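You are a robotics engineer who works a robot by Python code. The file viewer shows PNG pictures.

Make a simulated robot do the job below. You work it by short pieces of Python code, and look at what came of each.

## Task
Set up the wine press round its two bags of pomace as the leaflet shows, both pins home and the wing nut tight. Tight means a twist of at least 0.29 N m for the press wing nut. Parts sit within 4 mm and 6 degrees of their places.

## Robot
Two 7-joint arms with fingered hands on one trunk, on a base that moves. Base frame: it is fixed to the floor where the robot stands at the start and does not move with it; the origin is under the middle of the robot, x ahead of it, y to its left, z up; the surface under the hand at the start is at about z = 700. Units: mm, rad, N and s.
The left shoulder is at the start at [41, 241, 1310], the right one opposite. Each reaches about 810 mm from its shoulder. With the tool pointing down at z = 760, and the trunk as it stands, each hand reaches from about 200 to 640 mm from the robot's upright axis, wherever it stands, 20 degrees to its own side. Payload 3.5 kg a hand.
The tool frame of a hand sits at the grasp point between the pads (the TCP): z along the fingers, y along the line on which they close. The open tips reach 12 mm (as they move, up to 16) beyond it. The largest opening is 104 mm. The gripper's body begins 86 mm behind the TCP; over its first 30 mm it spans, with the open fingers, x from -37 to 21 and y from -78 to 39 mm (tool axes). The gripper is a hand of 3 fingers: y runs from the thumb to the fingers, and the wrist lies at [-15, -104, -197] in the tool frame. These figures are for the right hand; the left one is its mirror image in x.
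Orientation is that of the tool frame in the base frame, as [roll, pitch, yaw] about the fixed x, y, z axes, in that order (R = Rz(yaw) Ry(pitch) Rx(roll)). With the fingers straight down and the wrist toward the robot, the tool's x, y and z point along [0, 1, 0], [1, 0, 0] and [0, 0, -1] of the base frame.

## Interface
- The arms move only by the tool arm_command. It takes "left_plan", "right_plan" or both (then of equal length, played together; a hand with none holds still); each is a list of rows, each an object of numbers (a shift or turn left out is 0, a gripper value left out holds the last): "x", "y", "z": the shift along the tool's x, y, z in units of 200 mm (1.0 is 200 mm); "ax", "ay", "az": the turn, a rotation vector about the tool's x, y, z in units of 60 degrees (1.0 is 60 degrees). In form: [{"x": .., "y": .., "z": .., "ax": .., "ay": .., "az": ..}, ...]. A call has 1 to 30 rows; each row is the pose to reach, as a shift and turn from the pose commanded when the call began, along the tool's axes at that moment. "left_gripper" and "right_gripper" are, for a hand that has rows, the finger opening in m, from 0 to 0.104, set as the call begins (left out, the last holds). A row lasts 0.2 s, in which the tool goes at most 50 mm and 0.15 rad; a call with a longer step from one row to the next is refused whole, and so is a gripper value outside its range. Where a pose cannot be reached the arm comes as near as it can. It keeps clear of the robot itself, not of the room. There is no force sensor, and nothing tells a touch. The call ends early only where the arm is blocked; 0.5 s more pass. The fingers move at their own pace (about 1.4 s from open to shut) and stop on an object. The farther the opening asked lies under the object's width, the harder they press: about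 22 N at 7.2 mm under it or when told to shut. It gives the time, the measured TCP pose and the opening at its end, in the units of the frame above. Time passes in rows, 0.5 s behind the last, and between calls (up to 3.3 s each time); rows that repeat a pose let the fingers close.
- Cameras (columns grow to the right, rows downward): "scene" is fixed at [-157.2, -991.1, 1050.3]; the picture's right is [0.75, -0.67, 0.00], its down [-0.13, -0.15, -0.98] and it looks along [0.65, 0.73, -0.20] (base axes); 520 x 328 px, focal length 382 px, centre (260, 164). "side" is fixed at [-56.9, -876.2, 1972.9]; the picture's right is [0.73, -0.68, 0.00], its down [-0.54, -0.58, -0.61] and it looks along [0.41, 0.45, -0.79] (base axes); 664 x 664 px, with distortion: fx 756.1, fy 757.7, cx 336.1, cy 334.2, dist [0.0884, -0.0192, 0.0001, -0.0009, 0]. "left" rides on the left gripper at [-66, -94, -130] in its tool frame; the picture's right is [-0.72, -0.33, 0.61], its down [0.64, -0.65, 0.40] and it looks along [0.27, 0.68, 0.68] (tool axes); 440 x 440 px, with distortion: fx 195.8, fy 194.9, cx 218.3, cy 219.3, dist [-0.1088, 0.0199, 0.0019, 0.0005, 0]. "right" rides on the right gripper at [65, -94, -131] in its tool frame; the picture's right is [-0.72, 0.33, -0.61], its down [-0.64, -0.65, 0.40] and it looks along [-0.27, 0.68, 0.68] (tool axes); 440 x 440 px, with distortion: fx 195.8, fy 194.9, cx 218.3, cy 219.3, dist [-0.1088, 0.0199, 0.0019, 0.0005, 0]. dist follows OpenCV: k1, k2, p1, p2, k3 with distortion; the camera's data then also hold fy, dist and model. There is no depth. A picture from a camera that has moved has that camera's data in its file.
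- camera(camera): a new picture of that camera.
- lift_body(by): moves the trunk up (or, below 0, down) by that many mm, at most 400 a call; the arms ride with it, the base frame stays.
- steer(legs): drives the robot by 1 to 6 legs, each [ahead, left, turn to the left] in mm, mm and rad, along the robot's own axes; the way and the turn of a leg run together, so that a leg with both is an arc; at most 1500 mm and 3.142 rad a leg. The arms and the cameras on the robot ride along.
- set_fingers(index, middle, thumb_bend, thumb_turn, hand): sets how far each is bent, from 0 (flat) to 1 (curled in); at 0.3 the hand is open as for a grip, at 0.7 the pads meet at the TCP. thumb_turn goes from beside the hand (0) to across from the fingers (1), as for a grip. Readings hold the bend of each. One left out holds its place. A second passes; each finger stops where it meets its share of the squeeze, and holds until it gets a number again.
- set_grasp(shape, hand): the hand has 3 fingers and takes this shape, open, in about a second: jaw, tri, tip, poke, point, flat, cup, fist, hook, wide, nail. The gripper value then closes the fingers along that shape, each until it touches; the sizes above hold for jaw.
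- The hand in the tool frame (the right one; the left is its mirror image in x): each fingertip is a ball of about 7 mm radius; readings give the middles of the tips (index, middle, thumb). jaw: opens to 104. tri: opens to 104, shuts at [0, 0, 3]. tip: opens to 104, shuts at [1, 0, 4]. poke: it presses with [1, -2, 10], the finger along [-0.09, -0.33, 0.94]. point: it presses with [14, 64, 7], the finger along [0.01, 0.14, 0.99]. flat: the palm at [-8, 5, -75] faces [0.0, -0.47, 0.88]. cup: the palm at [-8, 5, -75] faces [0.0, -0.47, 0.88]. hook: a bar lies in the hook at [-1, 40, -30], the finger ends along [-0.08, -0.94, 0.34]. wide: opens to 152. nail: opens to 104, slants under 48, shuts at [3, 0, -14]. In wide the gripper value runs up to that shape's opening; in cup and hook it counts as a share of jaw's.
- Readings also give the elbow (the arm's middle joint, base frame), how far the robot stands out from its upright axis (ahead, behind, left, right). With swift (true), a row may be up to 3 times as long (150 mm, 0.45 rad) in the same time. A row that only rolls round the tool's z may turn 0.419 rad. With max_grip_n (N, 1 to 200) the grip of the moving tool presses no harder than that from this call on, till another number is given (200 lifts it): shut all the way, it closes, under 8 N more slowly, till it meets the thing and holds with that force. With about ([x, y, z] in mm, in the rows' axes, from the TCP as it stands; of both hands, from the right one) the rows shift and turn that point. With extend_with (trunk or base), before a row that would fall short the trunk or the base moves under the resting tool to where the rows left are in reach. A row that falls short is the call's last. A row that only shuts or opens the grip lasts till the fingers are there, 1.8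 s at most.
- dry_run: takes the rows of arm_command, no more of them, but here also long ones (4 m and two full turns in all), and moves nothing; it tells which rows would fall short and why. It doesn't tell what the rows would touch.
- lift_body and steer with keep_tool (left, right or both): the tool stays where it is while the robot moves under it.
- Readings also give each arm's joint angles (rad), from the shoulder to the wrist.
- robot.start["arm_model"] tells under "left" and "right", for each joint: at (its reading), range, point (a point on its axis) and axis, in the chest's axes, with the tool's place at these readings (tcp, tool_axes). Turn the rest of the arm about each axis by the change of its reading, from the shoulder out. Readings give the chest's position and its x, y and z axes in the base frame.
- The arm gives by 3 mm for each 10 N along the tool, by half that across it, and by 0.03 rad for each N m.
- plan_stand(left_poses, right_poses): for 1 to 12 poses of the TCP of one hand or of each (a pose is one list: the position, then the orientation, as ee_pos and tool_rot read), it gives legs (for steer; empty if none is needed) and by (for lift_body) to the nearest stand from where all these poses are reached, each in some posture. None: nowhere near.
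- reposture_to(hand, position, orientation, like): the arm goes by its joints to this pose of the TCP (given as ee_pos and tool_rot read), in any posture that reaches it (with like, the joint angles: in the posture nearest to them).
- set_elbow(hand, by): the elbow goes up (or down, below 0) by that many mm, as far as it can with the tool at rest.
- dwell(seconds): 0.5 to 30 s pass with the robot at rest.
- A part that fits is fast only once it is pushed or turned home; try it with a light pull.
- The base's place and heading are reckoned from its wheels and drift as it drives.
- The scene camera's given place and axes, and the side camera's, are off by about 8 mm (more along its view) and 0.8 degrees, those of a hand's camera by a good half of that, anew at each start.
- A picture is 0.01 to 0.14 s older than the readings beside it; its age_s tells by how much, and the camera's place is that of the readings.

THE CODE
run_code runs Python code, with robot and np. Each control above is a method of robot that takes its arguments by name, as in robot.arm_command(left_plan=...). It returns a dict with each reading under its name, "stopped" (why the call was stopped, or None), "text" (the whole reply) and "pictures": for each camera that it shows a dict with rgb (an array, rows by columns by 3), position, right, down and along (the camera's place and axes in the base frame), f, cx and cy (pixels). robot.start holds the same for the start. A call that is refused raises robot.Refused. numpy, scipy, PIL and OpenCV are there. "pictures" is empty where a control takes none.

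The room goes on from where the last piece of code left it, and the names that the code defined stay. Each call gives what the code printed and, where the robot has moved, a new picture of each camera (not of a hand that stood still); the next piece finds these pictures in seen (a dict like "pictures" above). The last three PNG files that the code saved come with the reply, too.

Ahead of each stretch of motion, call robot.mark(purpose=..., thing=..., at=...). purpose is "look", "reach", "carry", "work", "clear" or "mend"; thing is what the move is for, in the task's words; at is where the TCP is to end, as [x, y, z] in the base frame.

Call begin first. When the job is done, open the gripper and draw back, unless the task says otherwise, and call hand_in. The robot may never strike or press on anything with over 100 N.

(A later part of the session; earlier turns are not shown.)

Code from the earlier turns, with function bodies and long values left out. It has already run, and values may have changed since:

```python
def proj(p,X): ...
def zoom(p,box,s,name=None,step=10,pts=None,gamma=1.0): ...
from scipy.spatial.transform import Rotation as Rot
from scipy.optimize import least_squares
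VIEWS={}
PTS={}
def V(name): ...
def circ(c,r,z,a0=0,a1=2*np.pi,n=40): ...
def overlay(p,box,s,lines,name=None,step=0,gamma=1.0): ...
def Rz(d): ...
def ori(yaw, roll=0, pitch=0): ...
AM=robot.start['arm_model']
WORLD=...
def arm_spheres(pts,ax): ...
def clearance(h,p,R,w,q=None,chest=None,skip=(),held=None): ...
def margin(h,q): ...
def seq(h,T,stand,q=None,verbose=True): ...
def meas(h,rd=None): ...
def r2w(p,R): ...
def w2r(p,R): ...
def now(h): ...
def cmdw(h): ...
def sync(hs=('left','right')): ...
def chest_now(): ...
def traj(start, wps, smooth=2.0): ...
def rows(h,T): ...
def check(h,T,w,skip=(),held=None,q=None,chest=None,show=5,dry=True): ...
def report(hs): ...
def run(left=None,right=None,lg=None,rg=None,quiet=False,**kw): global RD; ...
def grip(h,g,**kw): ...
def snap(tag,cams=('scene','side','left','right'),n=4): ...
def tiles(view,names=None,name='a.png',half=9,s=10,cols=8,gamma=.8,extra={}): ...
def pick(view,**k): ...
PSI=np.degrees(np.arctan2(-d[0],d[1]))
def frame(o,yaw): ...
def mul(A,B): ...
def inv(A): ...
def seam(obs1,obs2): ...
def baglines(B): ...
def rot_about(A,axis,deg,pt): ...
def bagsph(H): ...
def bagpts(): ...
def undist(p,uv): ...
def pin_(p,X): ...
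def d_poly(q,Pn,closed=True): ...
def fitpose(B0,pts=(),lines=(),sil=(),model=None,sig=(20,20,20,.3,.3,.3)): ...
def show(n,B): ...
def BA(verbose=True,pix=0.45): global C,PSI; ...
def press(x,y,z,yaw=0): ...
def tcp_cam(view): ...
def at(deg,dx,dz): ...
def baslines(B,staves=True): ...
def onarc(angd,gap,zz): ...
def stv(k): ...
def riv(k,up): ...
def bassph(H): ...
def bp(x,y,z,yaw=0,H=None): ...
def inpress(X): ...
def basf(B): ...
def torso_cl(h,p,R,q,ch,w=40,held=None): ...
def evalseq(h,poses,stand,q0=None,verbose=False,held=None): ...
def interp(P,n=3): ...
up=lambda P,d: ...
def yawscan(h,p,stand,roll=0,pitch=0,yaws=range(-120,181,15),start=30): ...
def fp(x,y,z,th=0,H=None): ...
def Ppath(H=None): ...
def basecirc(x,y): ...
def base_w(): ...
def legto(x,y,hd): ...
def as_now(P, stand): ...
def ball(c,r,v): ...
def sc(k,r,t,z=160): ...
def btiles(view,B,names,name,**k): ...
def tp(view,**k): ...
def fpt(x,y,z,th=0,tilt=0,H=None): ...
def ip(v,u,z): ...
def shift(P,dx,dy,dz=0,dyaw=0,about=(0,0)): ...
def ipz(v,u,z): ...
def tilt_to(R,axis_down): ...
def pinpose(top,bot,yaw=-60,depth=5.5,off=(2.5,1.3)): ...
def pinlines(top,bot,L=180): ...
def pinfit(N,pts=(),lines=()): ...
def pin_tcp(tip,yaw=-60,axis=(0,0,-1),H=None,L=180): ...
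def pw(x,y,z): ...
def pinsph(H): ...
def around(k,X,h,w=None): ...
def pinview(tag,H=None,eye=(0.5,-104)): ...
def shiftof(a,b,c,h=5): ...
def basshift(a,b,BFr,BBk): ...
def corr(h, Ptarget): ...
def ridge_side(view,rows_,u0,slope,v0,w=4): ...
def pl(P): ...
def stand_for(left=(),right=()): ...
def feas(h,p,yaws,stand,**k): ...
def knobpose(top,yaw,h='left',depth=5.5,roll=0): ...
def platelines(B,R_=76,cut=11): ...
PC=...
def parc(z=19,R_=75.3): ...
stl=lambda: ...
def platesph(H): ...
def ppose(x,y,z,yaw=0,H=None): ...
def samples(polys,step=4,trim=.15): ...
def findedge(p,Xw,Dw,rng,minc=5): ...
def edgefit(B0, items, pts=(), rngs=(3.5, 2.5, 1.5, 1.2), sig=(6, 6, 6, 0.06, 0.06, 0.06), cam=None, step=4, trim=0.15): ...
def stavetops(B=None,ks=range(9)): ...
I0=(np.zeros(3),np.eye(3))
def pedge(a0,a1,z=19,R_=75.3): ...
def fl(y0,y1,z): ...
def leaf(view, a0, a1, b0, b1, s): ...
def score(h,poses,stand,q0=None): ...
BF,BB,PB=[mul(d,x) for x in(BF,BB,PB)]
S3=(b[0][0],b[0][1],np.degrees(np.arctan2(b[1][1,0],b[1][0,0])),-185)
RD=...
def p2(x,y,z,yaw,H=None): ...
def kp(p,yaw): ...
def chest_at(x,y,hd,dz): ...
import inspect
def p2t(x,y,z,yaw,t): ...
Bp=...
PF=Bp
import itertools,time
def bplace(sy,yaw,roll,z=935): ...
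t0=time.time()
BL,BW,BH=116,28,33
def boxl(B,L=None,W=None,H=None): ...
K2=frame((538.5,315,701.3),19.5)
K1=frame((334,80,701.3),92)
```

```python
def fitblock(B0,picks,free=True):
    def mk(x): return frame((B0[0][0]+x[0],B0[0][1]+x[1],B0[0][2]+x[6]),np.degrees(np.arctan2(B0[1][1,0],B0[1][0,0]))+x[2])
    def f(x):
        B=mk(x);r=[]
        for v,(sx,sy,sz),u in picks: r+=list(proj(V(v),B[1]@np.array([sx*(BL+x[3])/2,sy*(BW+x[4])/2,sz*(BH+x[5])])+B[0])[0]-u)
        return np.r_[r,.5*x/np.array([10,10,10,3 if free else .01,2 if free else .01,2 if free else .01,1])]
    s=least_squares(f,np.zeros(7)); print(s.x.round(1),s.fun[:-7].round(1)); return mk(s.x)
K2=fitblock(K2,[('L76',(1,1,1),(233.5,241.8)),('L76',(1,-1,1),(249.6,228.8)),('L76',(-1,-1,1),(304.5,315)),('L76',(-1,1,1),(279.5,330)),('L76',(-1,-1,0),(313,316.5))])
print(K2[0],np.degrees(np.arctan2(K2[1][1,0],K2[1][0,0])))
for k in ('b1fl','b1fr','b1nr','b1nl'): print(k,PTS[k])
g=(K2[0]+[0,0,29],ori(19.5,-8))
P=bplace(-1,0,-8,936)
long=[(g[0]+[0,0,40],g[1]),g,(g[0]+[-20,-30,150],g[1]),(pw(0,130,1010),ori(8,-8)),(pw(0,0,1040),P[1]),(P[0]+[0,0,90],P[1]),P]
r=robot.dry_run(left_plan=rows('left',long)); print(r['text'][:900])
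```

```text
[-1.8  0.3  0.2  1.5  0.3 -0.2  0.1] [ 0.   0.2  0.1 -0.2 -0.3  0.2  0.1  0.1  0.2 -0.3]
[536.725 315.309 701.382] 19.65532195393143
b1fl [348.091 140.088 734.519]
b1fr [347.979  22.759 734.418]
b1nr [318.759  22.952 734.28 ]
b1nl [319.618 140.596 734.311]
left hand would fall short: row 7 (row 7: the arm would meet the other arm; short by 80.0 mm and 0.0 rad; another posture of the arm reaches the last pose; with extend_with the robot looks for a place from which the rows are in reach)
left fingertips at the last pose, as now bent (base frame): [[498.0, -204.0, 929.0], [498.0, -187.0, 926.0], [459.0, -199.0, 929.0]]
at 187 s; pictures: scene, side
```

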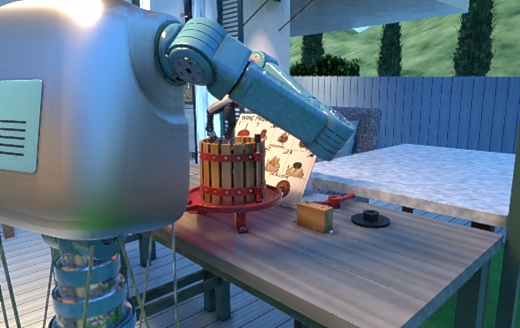

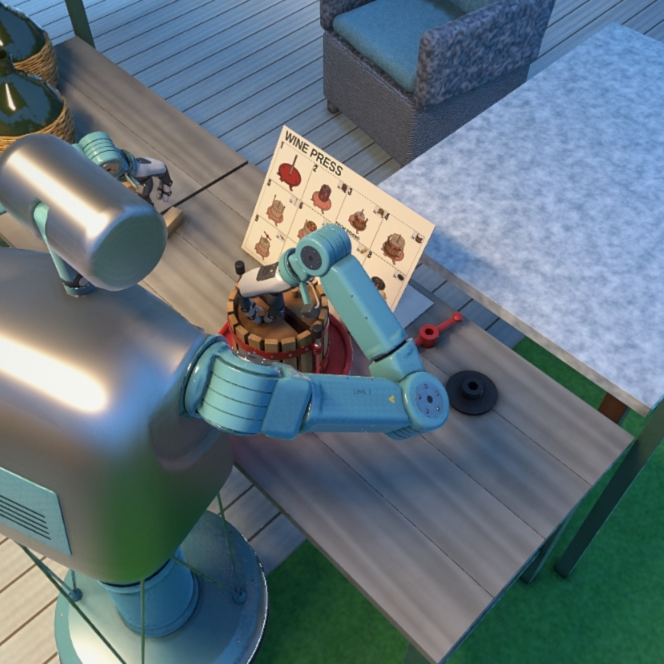

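```python
BL,BW=117.3,28.4
def scan(h,poses,q0,stand=S3):
    e,m,t,sw,q=evalseq(h,poses,stand,q0); return (round(e),round(m,2),round(t),round(sw))
q0=np.array(RD['right_joint angles']); D0=PTS['disc']; print(D0,PTS['hub'],PTS['ballN'],PTS['ballF'])
for yaw in (0,20,40,60,80,100,120):
    R=ori(yaw)
    print(yaw,'place',scan('right',[(pw(0,0,1050),R),(pw(0,0,958),R)],q0),'disc',scan('right',[((650,-430,900),R),((D0[0],D0[1],720),R)],q0),'nut',scan('right',[((650,-430,900),R),((757,-314,724),R)],q0))
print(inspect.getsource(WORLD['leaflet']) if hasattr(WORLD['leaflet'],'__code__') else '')
for k in ('TL','TR','BL','BR','hnr','hnl','hfr'): print(k,PTS[k])
```

```text
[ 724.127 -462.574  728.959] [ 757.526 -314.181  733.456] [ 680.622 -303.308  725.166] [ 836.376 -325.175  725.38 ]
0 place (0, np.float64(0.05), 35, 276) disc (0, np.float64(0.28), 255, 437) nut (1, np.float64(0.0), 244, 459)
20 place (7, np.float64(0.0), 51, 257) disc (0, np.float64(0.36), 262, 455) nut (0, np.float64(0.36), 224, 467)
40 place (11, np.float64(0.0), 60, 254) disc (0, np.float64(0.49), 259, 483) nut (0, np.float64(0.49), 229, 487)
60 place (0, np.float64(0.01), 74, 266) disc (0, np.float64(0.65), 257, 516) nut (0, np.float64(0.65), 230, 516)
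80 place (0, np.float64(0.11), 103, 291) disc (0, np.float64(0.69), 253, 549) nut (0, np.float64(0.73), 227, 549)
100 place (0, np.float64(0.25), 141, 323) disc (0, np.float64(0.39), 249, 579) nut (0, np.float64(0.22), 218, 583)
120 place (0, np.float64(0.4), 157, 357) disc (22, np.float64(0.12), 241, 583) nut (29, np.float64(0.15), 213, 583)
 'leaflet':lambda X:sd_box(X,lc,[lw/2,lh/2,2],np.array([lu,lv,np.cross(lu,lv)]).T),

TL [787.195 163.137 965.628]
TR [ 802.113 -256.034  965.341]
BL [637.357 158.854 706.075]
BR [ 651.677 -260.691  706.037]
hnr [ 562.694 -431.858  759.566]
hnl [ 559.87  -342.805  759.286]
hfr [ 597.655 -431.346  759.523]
at 187 s; pictures: none, as the robot has not moved
```

```python
kn=inpress(PF[1]@PC['K']+PF[0]); Pc=cmdw('right')
Pa=shift(Pc,0,0,2.0,2,about=kn[:2])
robot.mark(purpose='clear',thing='second half plate',at=[float(v) for v in w2r(Pa[0]+[0,0,90],Pa[1])[0]])
run(right=[Pa])
T=[Pa,Pa]+traj(Pa,[(Pa[0]+[0,0,16],Pa[1],10),(Pa[0]+[-3,-3,100],Pa[1],30)],1)
run(right=T,rg=23)
snap('77',('scene','side','right'))
edgefit(I0,[('R77',stavetops(BB,range(9))+stavetops(BF,range(4,9)))],cam='R77',sig=(3,3,3,.01,.01,.01))
L=platelines(PF,75.3)+[(l,(255,0,0,200)) for l in platelines(PB,75.3)]+[(l,(0,128,255,200)) for l in stavetops(BF)+stavetops(BB)]
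overlay(V('R77'),around('R77',pw(0,0,910),85),6,L,'a.png',step=10,gamma=.7)
overlay(V('Sd77'),around('Sd77',pw(0,0,920),60),8,L,'b.png',step=10,gamma=.7)
Ph=(np.array([D0[0]-12,D0[1],815]),ori(70))
Tr=traj(cmdw('right'),[(pw(-20,-90,1030),ori(112)),(np.array([620,-400,960]),ori(85)),Ph],2)
check('right',Tr,66,skip=('bagF','bagB'),dry=False)
```

```text
right at [ 441.5 -173.2  920.3] off cmd [ 2.  -1.   0.5] rot deg [ 0.06 -0.17 -0.44] grip 6.3 q [ 0.95  0.73 -0.63  2.28  1.62 -1.56 -0.54] elbow [471.1, -495.9, 963.3]
t 187.1 chest [132.1, -167.3, 1126.7] [63.8, -196.7, 0.365]
right at [ 439.3 -176.1 1018.6] off cmd [ 2.8 -0.8 -1.2] rot deg [ 0.06 -0.17 -0.44] grip 24.4 q [ 1.24  0.66 -0.56  2.24  1.85 -1.68 -0.34] elbow [511.8, -466.4, 1017.7]
t 190.0 chest [132.0, -167.5, 1126.7] [63.8, -196.7, 0.365]
edgefit n 110 med 0.22 x [-1.5 -0.9  0.4] [ 0.5  -0.09 -0.12]
right 14 rows; ik err 0.0 margin 0.24 q [ 0.74  1.24 -0.56  1.31  1.85 -1.14 -1.07] [('fingers-spindle', 38, 1), ('fingers-pinR', 54, 4), ('fingers-basB', 75, 4), ('fingers-basR', 78, 4), ('hand-spindle', 101, 1)]
at 190 s; pictures: scene, right, side, a.png, b.png
```

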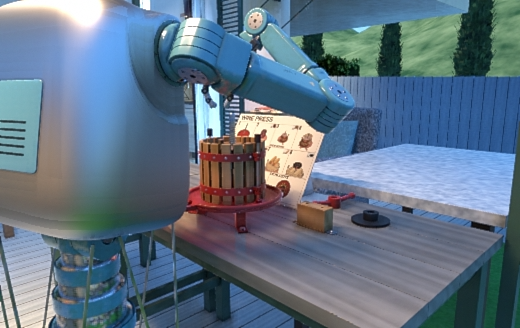

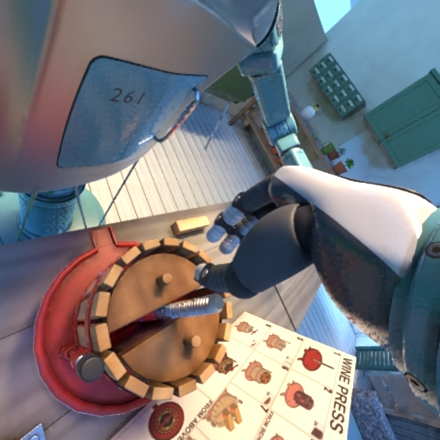

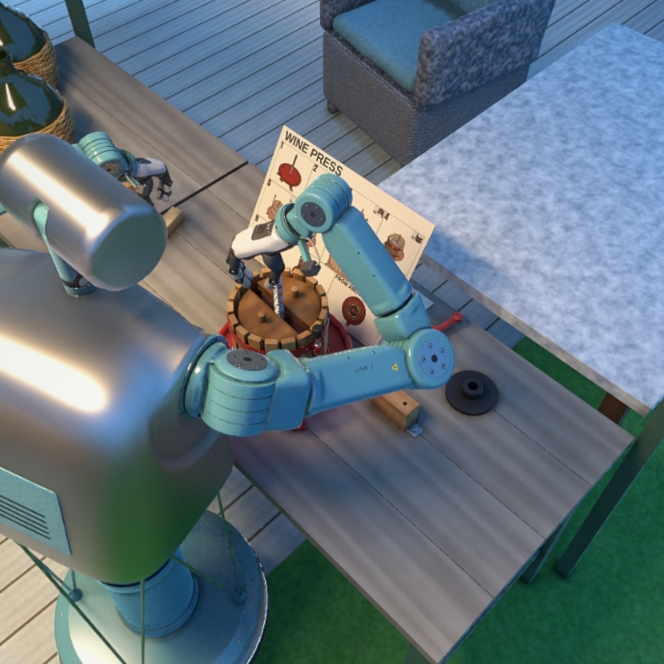

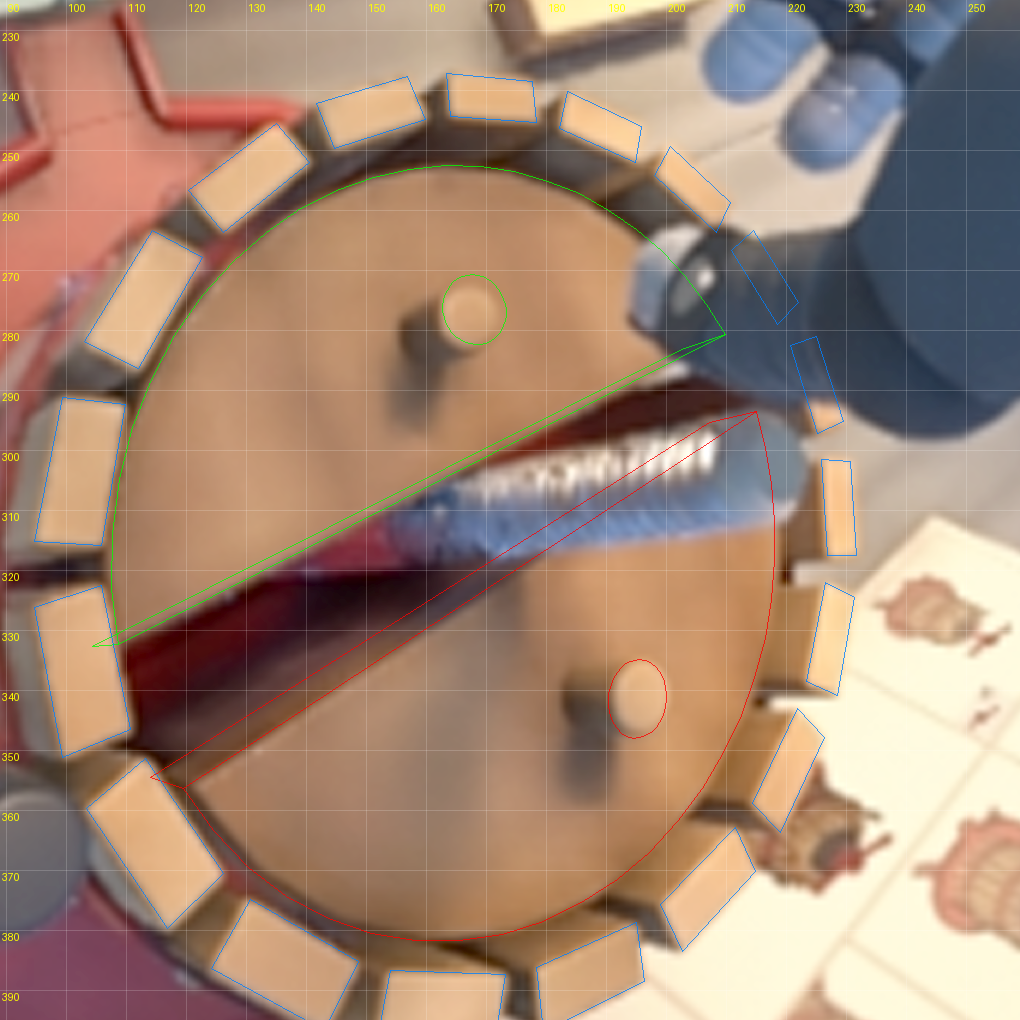

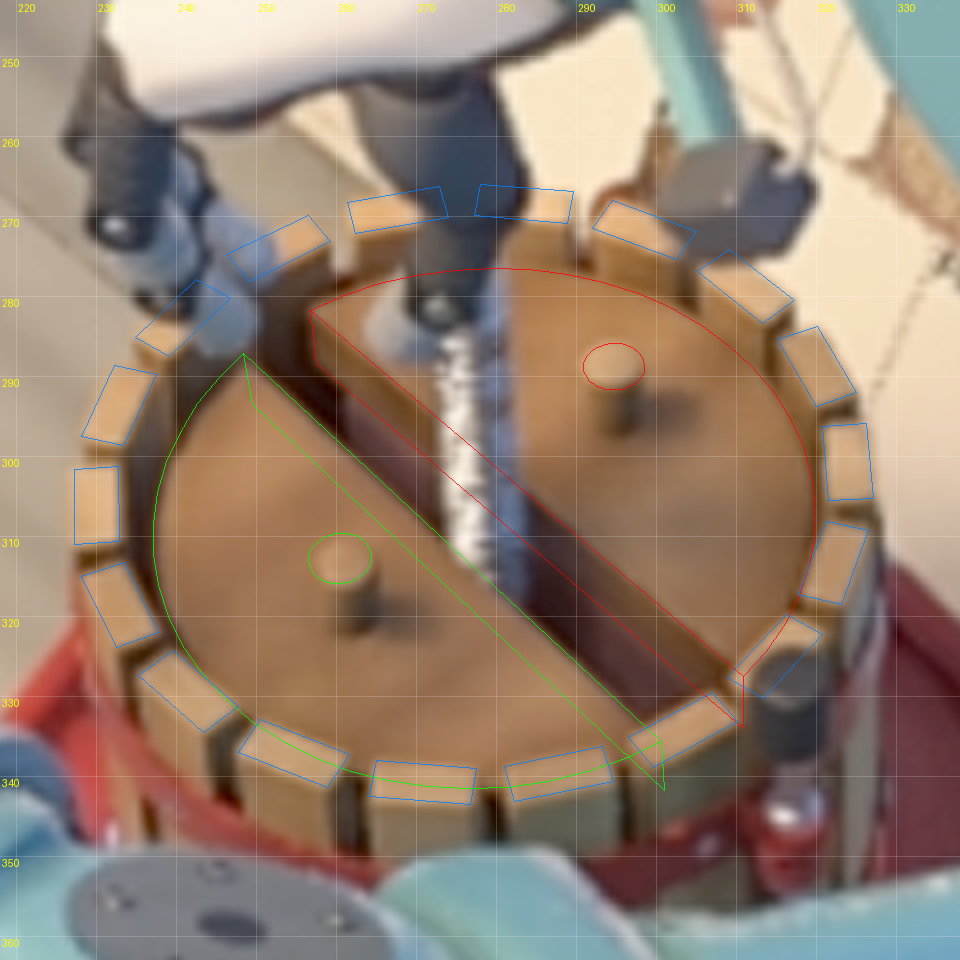

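```python
robot.mark(purpose='clear',thing='second half plate',at=[float(v) for v in w2r(*Ph)[0]])
run(right=Tr,rg=66)
snap('78',('scene','side','right'))
PF2=edgefit(PF,[('R77',[pedge(-50,70),fl(-45,70,19),circ((40,0),6.5,39)]),('Sd78',[pedge(-80,0),fl(-70,-15,19),fl(20,60,19)])],sig=(3,3,3,.04,.04,.06),rngs=(2,1.5,1.2))
for P in (PF,PF2,PB): print(inpress(P[0]),Rot.from_matrix(Rz(-PSI)@P[1]).as_euler('xyz',degrees=True),inpress(P[1]@PC['K']+P[0]))
overlay(V('Sd78'),around('Sd78',pw(0,0,920),60),8,platelines(PF2,75.3)+platelines(PB,75.3),'b.png',step=10,gamma=.7)
zoom(V('S78'),(195,115,270,165),13,step=5,gamma=.7).save('c.png')
```

```text
right at [ 711.8 -460.8  812.6] off cmd [-0.3  1.8 -2.4] rot deg [0.12 0.08 0.06] grip 63.4 q [ 0.58  1.05 -0.13  1.32  1.58 -1.36 -1.03] elbow [406.9, -599.0, 990.6]
t 193.3 chest [132.2, -167.3, 1126.0] [63.8, -196.7, 0.365]
edgefit n 106 med 0.2 x [-0.2 -1.2 -2. ] [-0.17  1.33  0.11]
[  0.16   -0.943 889.16 ] [ -0.976   2.165 177.091] [-41.265   0.496 926.615]
[ -0.09   -2.177 887.144] [ -0.781   0.844 177.205] [-40.638  -0.73  925.547]
[  1.259   0.881 886.517] [ 0.278  0.286 -0.988] [ 41.444  -0.001 925.316]
at 193 s; pictures: scene, right, side, b.png, c.png
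```

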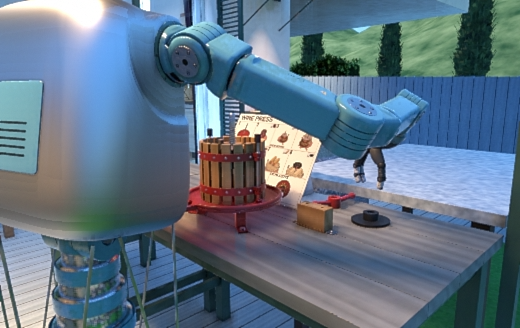

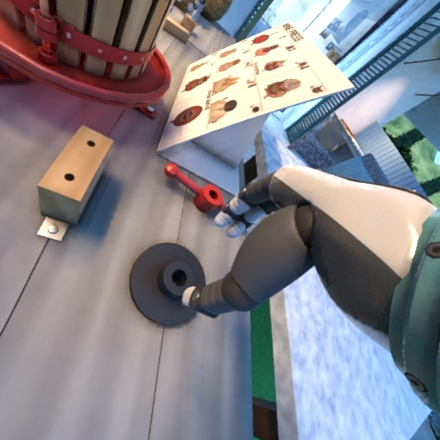

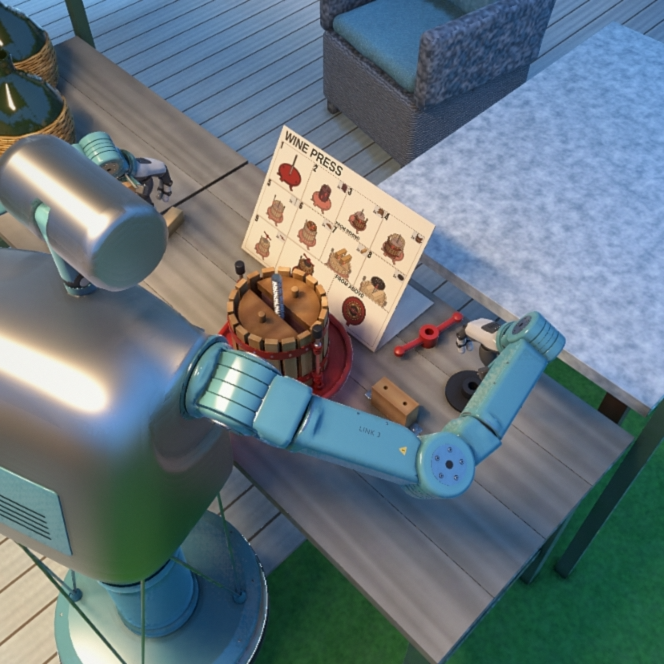

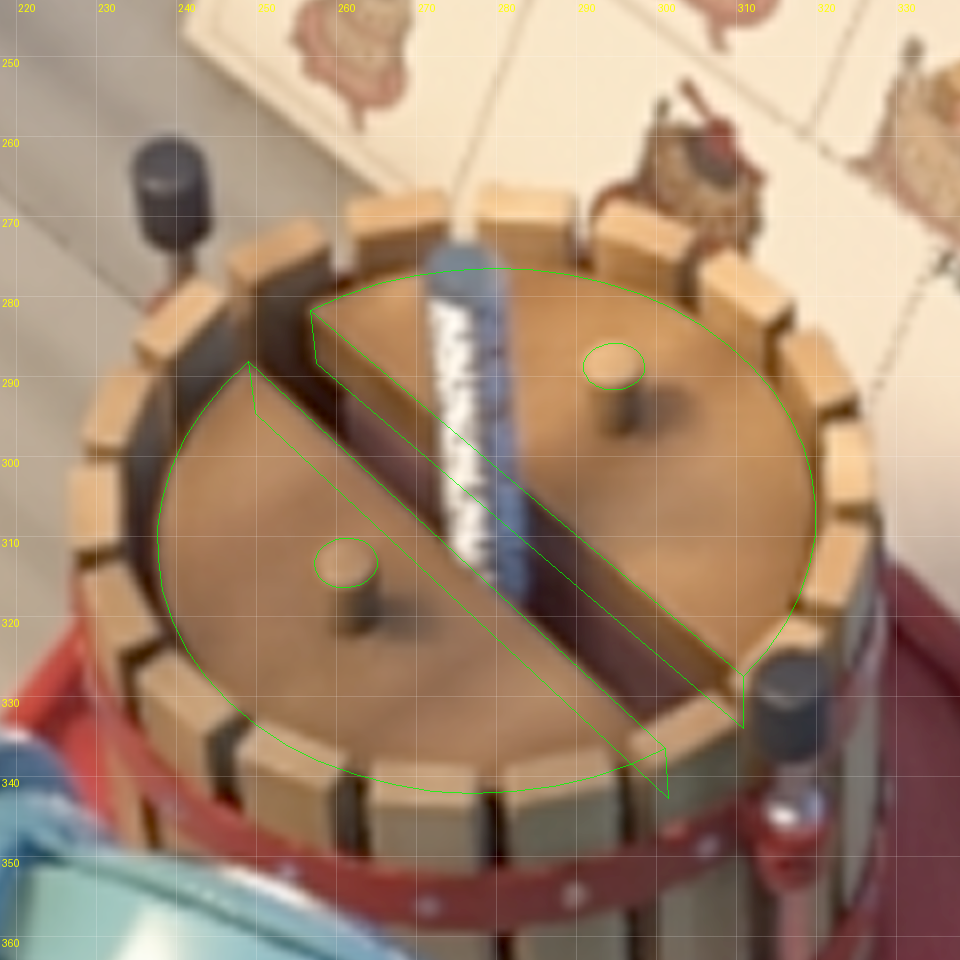

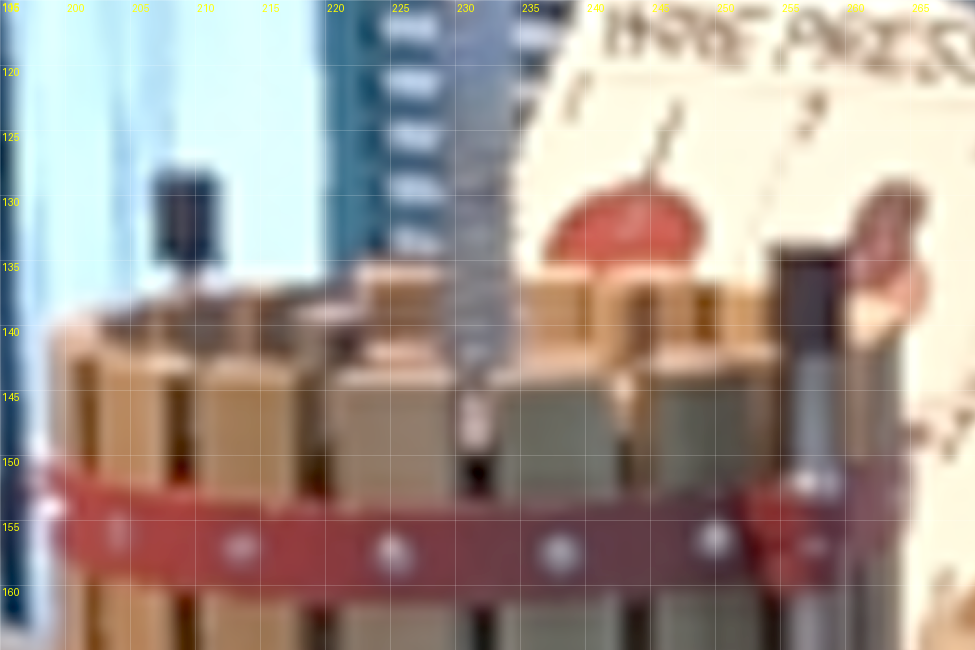

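```python
PF=PF2
robot.mark(purpose='reach',thing='first block',at=[float(v) for v in w2r(K2[0]+[0,0,28],np.eye(3))[0]])
RD=robot.set_grasp(shape='wide',hand='left')
print(RD['left_fingertips'],RD['left_grip_width'],RD['left_bend'],now('left')[0],cmdw('left')[0])
```

```text
[[-6.4, 81.6, -12.8], [10.9, 77.7, -8.3], [-0.1, -81.8, -12.6]] 145.7 [0.16, 0.19, 0.0, 1.0] [537.772 316.595 800.1  ] [538.574 315.697 801.8  ]
at 194 s; pictures: scene, left, side
```

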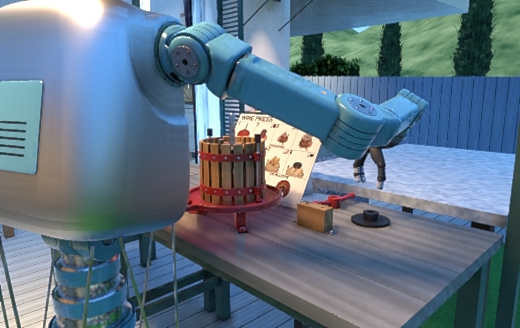

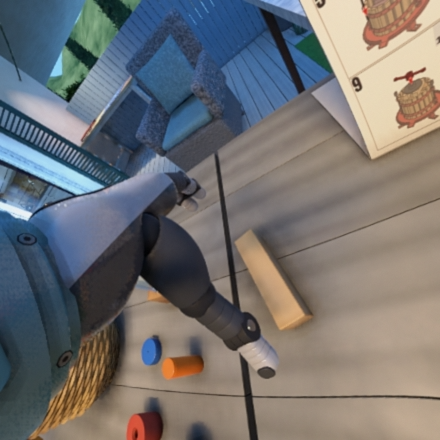

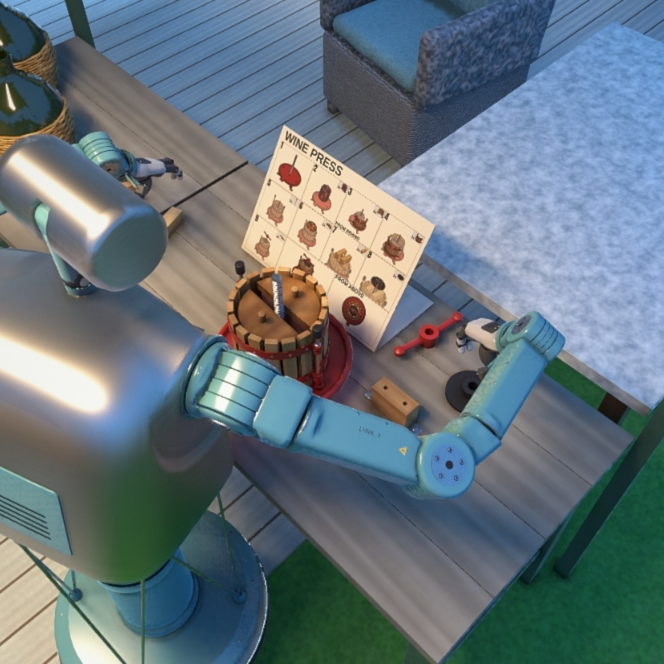

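```python
def yawof(B): return np.degrees(np.arctan2(B[1][1,0],B[1][0,0]))
def blockgrasp(Kb,yaw,roll=0,depth=6.5):
    R=ori(yaw,roll); return Kb[0]+[0,0,BH-depth]-R@np.array([1.5,0,-1]),R
G=blockgrasp(K2,yawof(K2)); G=(G[0]+[.8,-.9,1.5],G[1])
T=traj(cmdw('left'),[(G[0]+[0,0,25],G[1],25),(*G,12)],1)
run(left=T,lg=134)
print(RD['left_fingertips'],RD['left_bend'])
snap('79',('scene','side','left'))
overlay(V('L79'),(150,150,370,400),4,boxl(K2),'a.png',step=20)
overlay(V('Sd79'),around('Sd79',K2[0]+[0,0,50],50),9,boxl(K2),'b.png',step=10)
```

```text
left at [538.3 313.7 726. ] off cmd [ 0.2  0.7 -2.4] rot deg [0.33 0.09 0.15] grip 133.9 q [ 1.    0.8  -1.03  1.44  0.69 -0.9   0.65] elbow [154.8, 311.0, 967.9]
t 196.0 chest [132.2, -167.3, 1126.0] [63.8, -196.7, 0.365]
[[-5.7, 73.8, -6.4], [11.2, 73.8, -4.9], [0.1, -75.4, -7.3]] [0.22, 0.22, 0.0, 1.0]
at 196 s; pictures: scene, left, side, a.png, b.png
```

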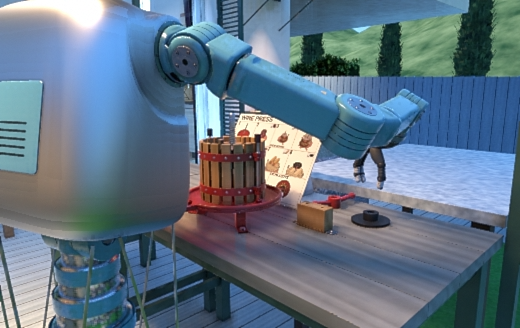

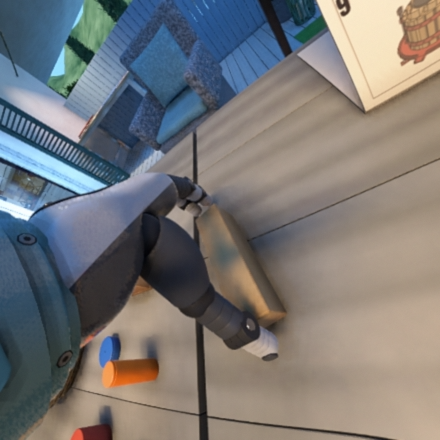

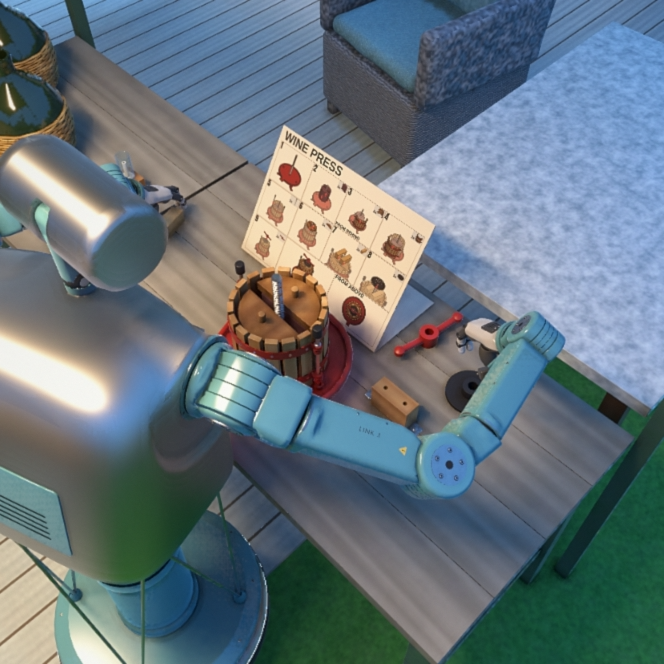

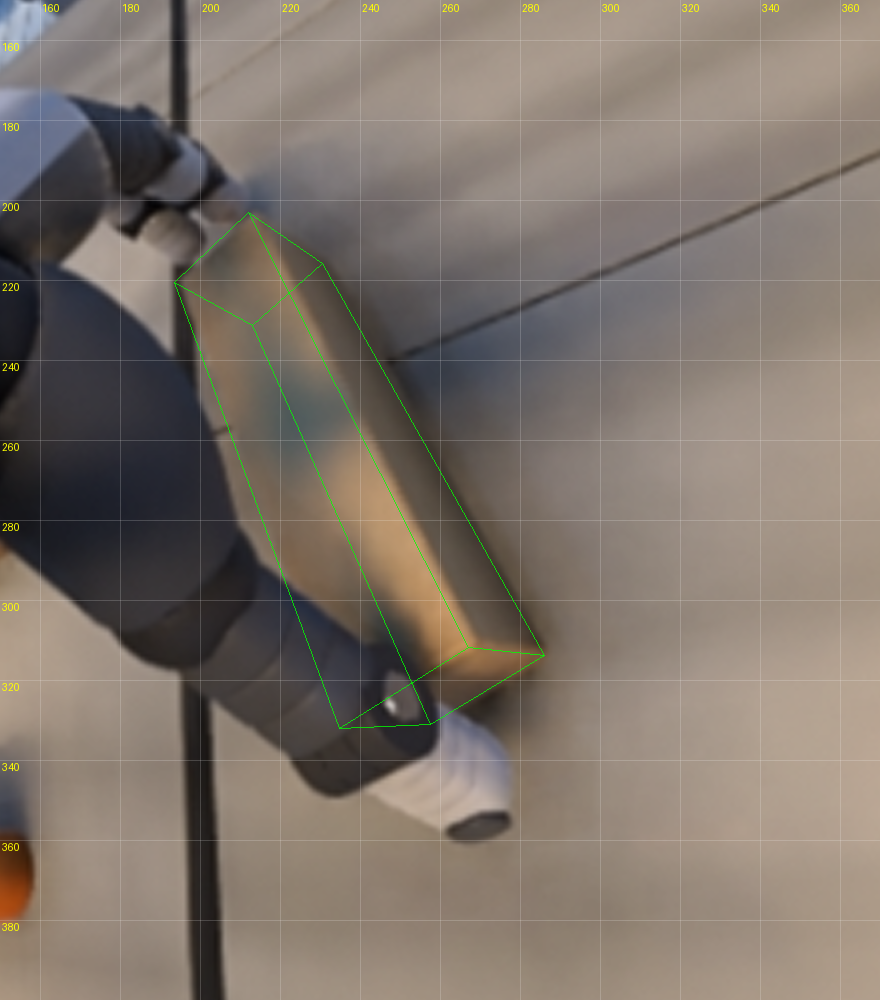

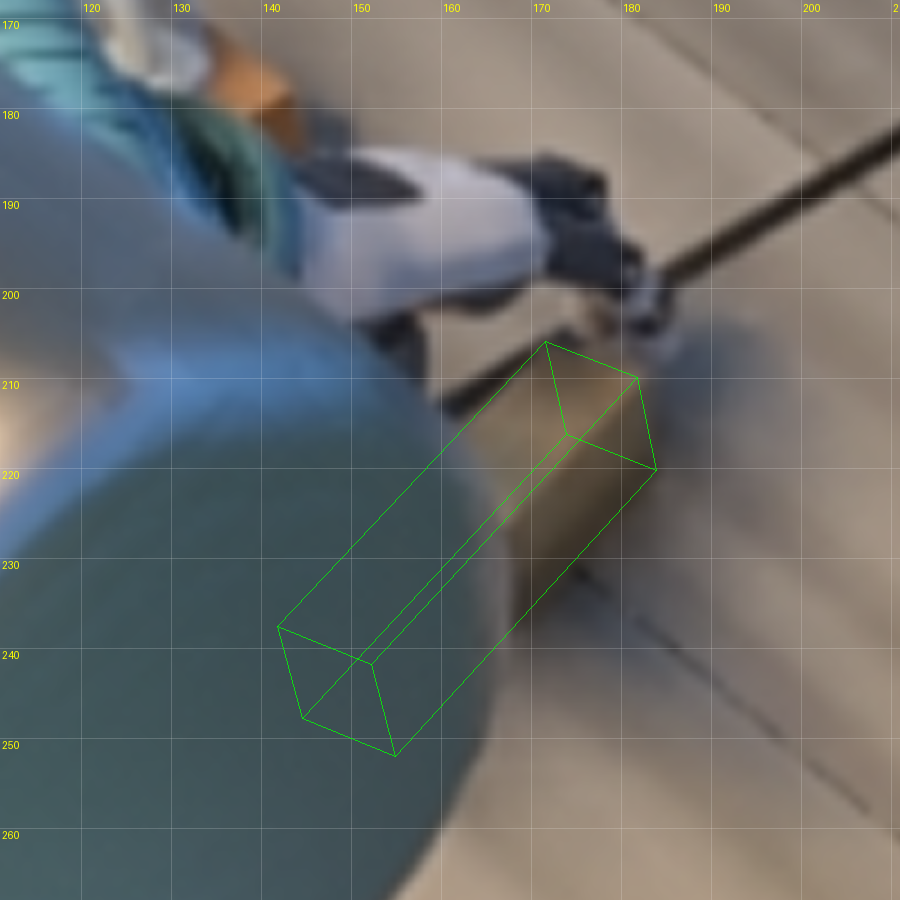

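```python
run(left=[cmdw('left')],lg=105,max_grip_n=12)
print(RD['left_fingertips'],RD['left_bend'])
snap('80',('left',))
overlay(V('L80'),(150,150,370,400),4,boxl(K2),'a.png',step=20)
```

```text
left at [537.7 314.4 726.4] off cmd [-0.4  1.4 -2. ] rot deg [0.35 0.22 0.15] grip 115.1 q [ 1.    0.8  -1.03  1.44  0.69 -0.91  0.65] elbow [154.8, 311.0, 967.9]
t 197.3 chest [131.9, -167.6, 1126.0] [63.7, -196.7, 0.365]
[[-6.4, 64.4, -0.9], [10.5, 63.4, 2.0], [0.0, -66.2, -2.3]] [0.28, 0.28, 0.11, 0.97]
at 197 s; pictures: scene, left, side, a.png
```

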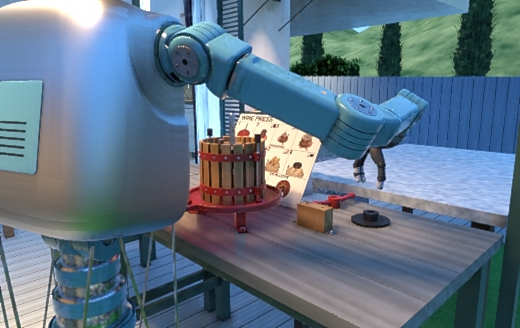

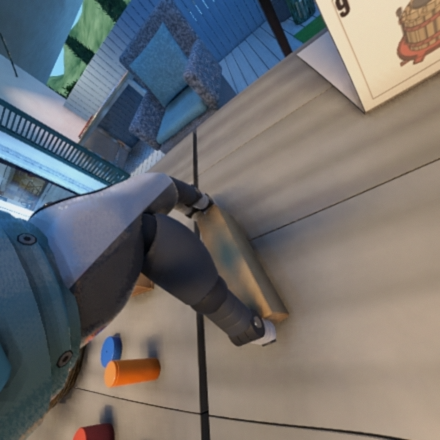

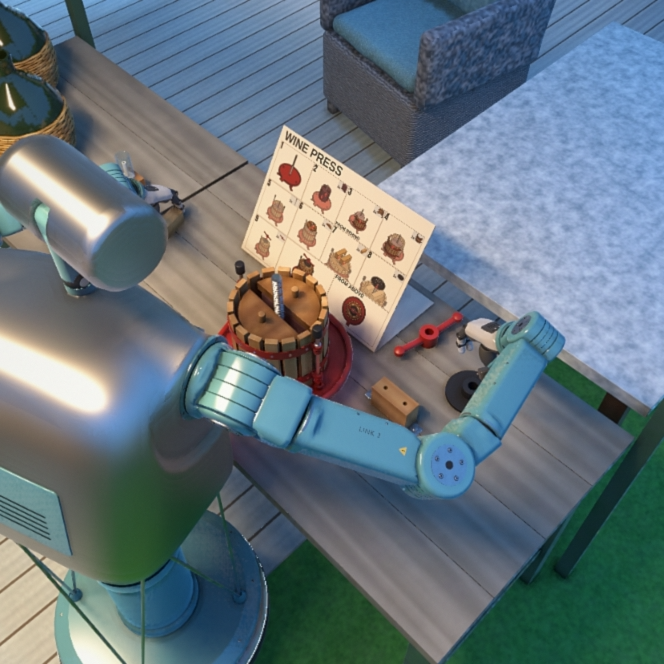

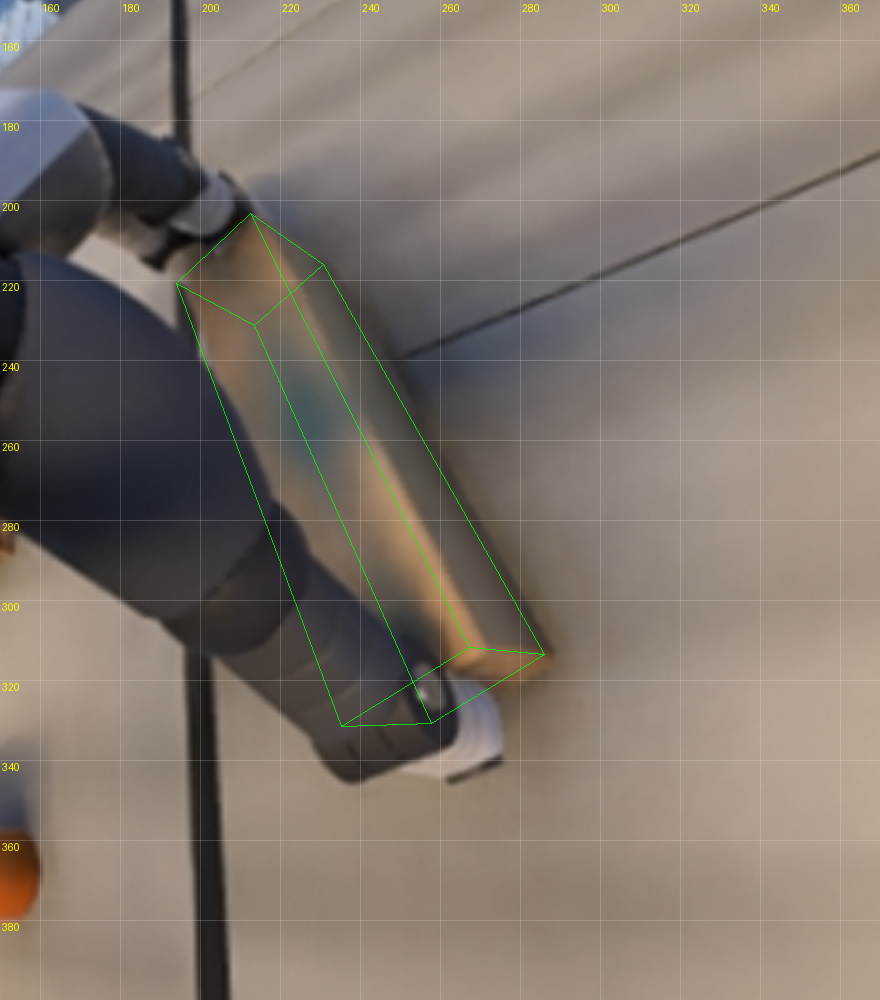

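```python
Kg=(K2[0]+K2[1]@np.array([-1.2,0,0]),K2[1])
HK=mul(inv(now('left')),Kg)
Pc=cmdw('left')
T=traj(Pc,[(Pc[0]+[0,0,12],Pc[1],10),(Pc[0]+[-3,-10,60],Pc[1],25)],1)
robot.mark(purpose='carry',thing='first block',at=[float(v) for v in w2r(*bplace(-1,0,0,932))[0]])
run(left=T)
print(RD['left_fingertips'],RD['left_bend'])
snap('81',('left',))
Kb=mul(now('left'),HK)
overlay(V('L81'),(150,150,370,400),4,boxl(Kb),'a.png',step=20)
```

```text
left at [534.8 303.2 787.1] off cmd [-0.2  0.2 -1.3] rot deg [0.3  0.01 0.15] grip 114.2 q [ 1.08  0.86 -1.01  1.6   0.74 -1.05  0.7 ] elbow [150.3, 324.0, 994.1]
t 198.7 chest [132.8, -169.1, 1126.0] [63.8, -196.7, 0.365]
[[-7.0, 63.9, -0.8], [11.5, 62.2, 1.3], [-1.6, -66.0, -1.8]] [0.27, 0.28, 0.14, 0.97]
at 199 s; pictures: scene, left, side, a.png
```

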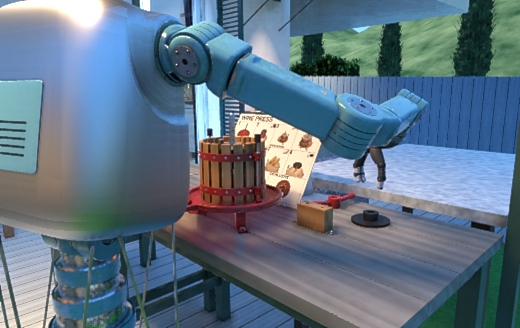

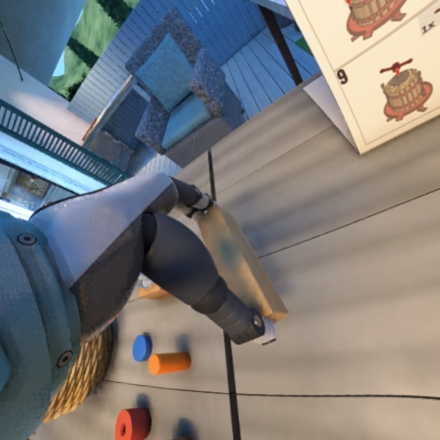

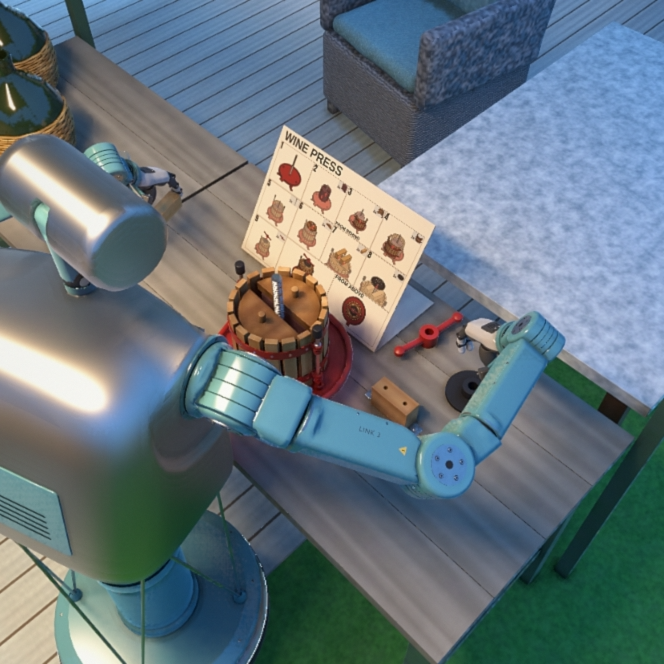

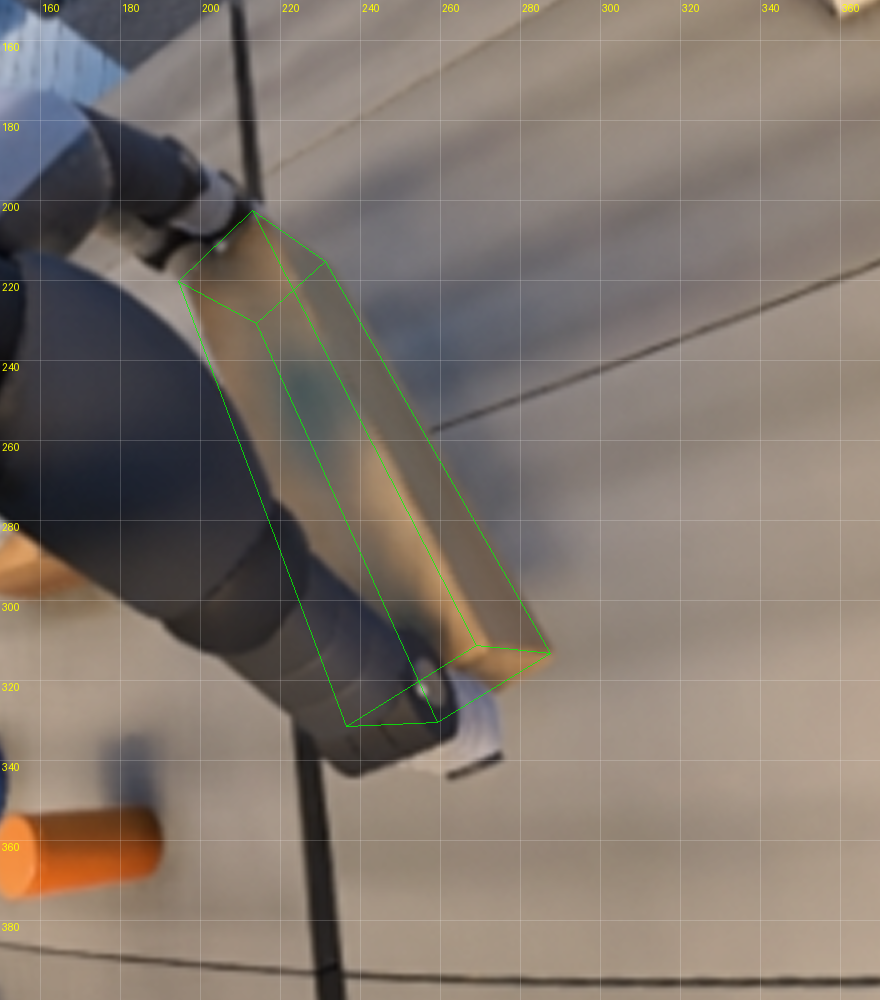

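```python
def blocksph(H):
    o=np.array([[x,y,z] for x in np.linspace(-BL/2+5,BL/2-5,16) for y in (-BW/2+5,BW/2-5) for z in (5,16,BH-5)])
    return np.c_[o@H[1].T+H[0],np.full(len(o),5.)]
def kp(x,y,z,yaw=0): return mul(press(x,y,z,yaw),inv(HK))
P1=kp(0,-32,932);Pu=kp(0,-32,1014)
Pc=cmdw('left')
T=traj(Pc,[(np.array([510,190,930]),ori(13)),(pw(0,120,1035),ori(6)),(pw(0,10,1045),Pu[1]),(*Pu,25),(*P1,22)],2)
check('left',T,116,skip=('bagF','bagB','blk2'),held=blocksph(HK),show=6)
```

```text
left 21 rows; ik err 0.0 margin 0.21 q [ 2.08 -0.19 -1.67  1.82  1.18 -1.44  1.74] [('held-spindle', 9, 17), ('held-basB', 14, 20), ('held-basR', 17, 20), ('fingers-basB', 25, 20), ('fingers-basR', 28, 20), ('hand-spindle', 36, 20)]
dry: every row is in reach
left fingertips at the last pose, as now bent (base frame): [[545.0, -208.0, 953.0], [544.0, -190.0, 951.0], [415.0, -206.0, 955.0]]
at 199 s; pictures: scene, side
```

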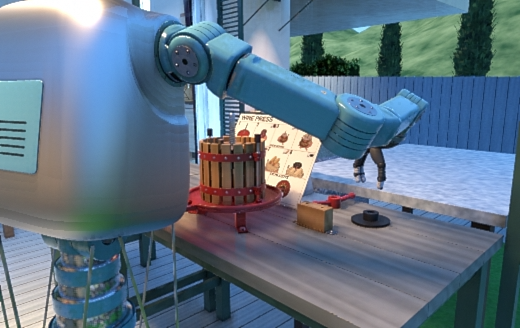

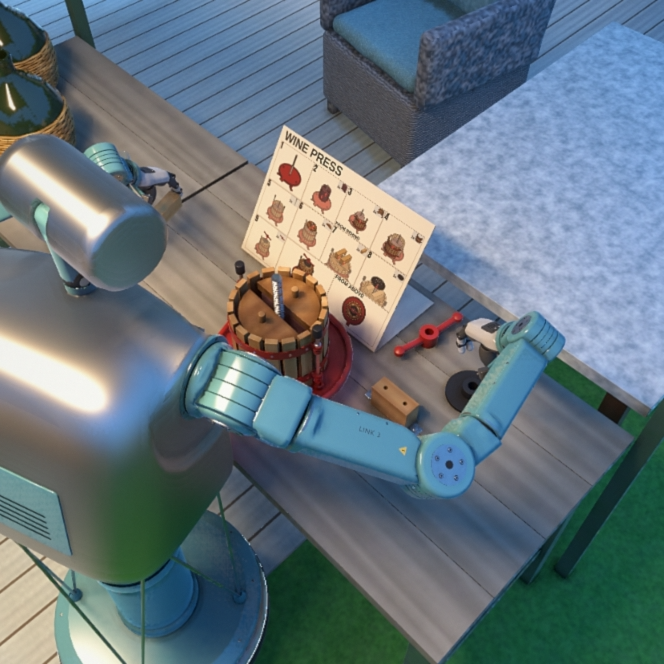

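```python
P1=kp(0,-33,930);Pu=kp(0,-37,1012)
T=traj(Pc,[(np.array([510,190,930]),ori(13)),(pw(0,120,1035),ori(6)),(pw(0,5,1046),Pu[1]),(*Pu,25),(*P1,22)],2)
run(left=T)
print(RD['left_fingertips'],RD['left_bend'])
snap('82',('scene','side','left'))
Kb=mul(now('left'),HK)
ST=[(l,(0,128,255,200)) for l in stavetops(BF)+stavetops(BB)]
L=boxl(Kb)+ST
overlay(V('L82'),(160,150,400,390),4,L,'a.png',step=20)
overlay(V('Sd82'),around('Sd82',pw(0,0,930),60),8,L,'b.png',step=10,gamma=.7)
overlay(V('S82'),around('S82',pw(0,0,935),22,42),12,boxl(Kb),'c.png',step=5)
```

```text
left at [ 488.7 -203.5  950.9] off cmd [ 3.  -0.1 -4.1] rot deg [0.46 0.01 0.03] grip 114.2 q [ 2.   -0.2  -1.62  1.8   1.12 -1.52  1.7 ] elbow [359.6, 84.0, 1179.8]
t 203.8 chest [133.8, -166.5, 1121.6] [63.8, -196.7, 0.365]
[[-6.1, 64.0, 0.1], [11.5, 62.2, 1.3], [0.1, -66.0, -2.3]] [0.27, 0.28, 0.11, 0.97]
at 204 s; pictures: scene, left, side, a.png, b.png, c.png
```

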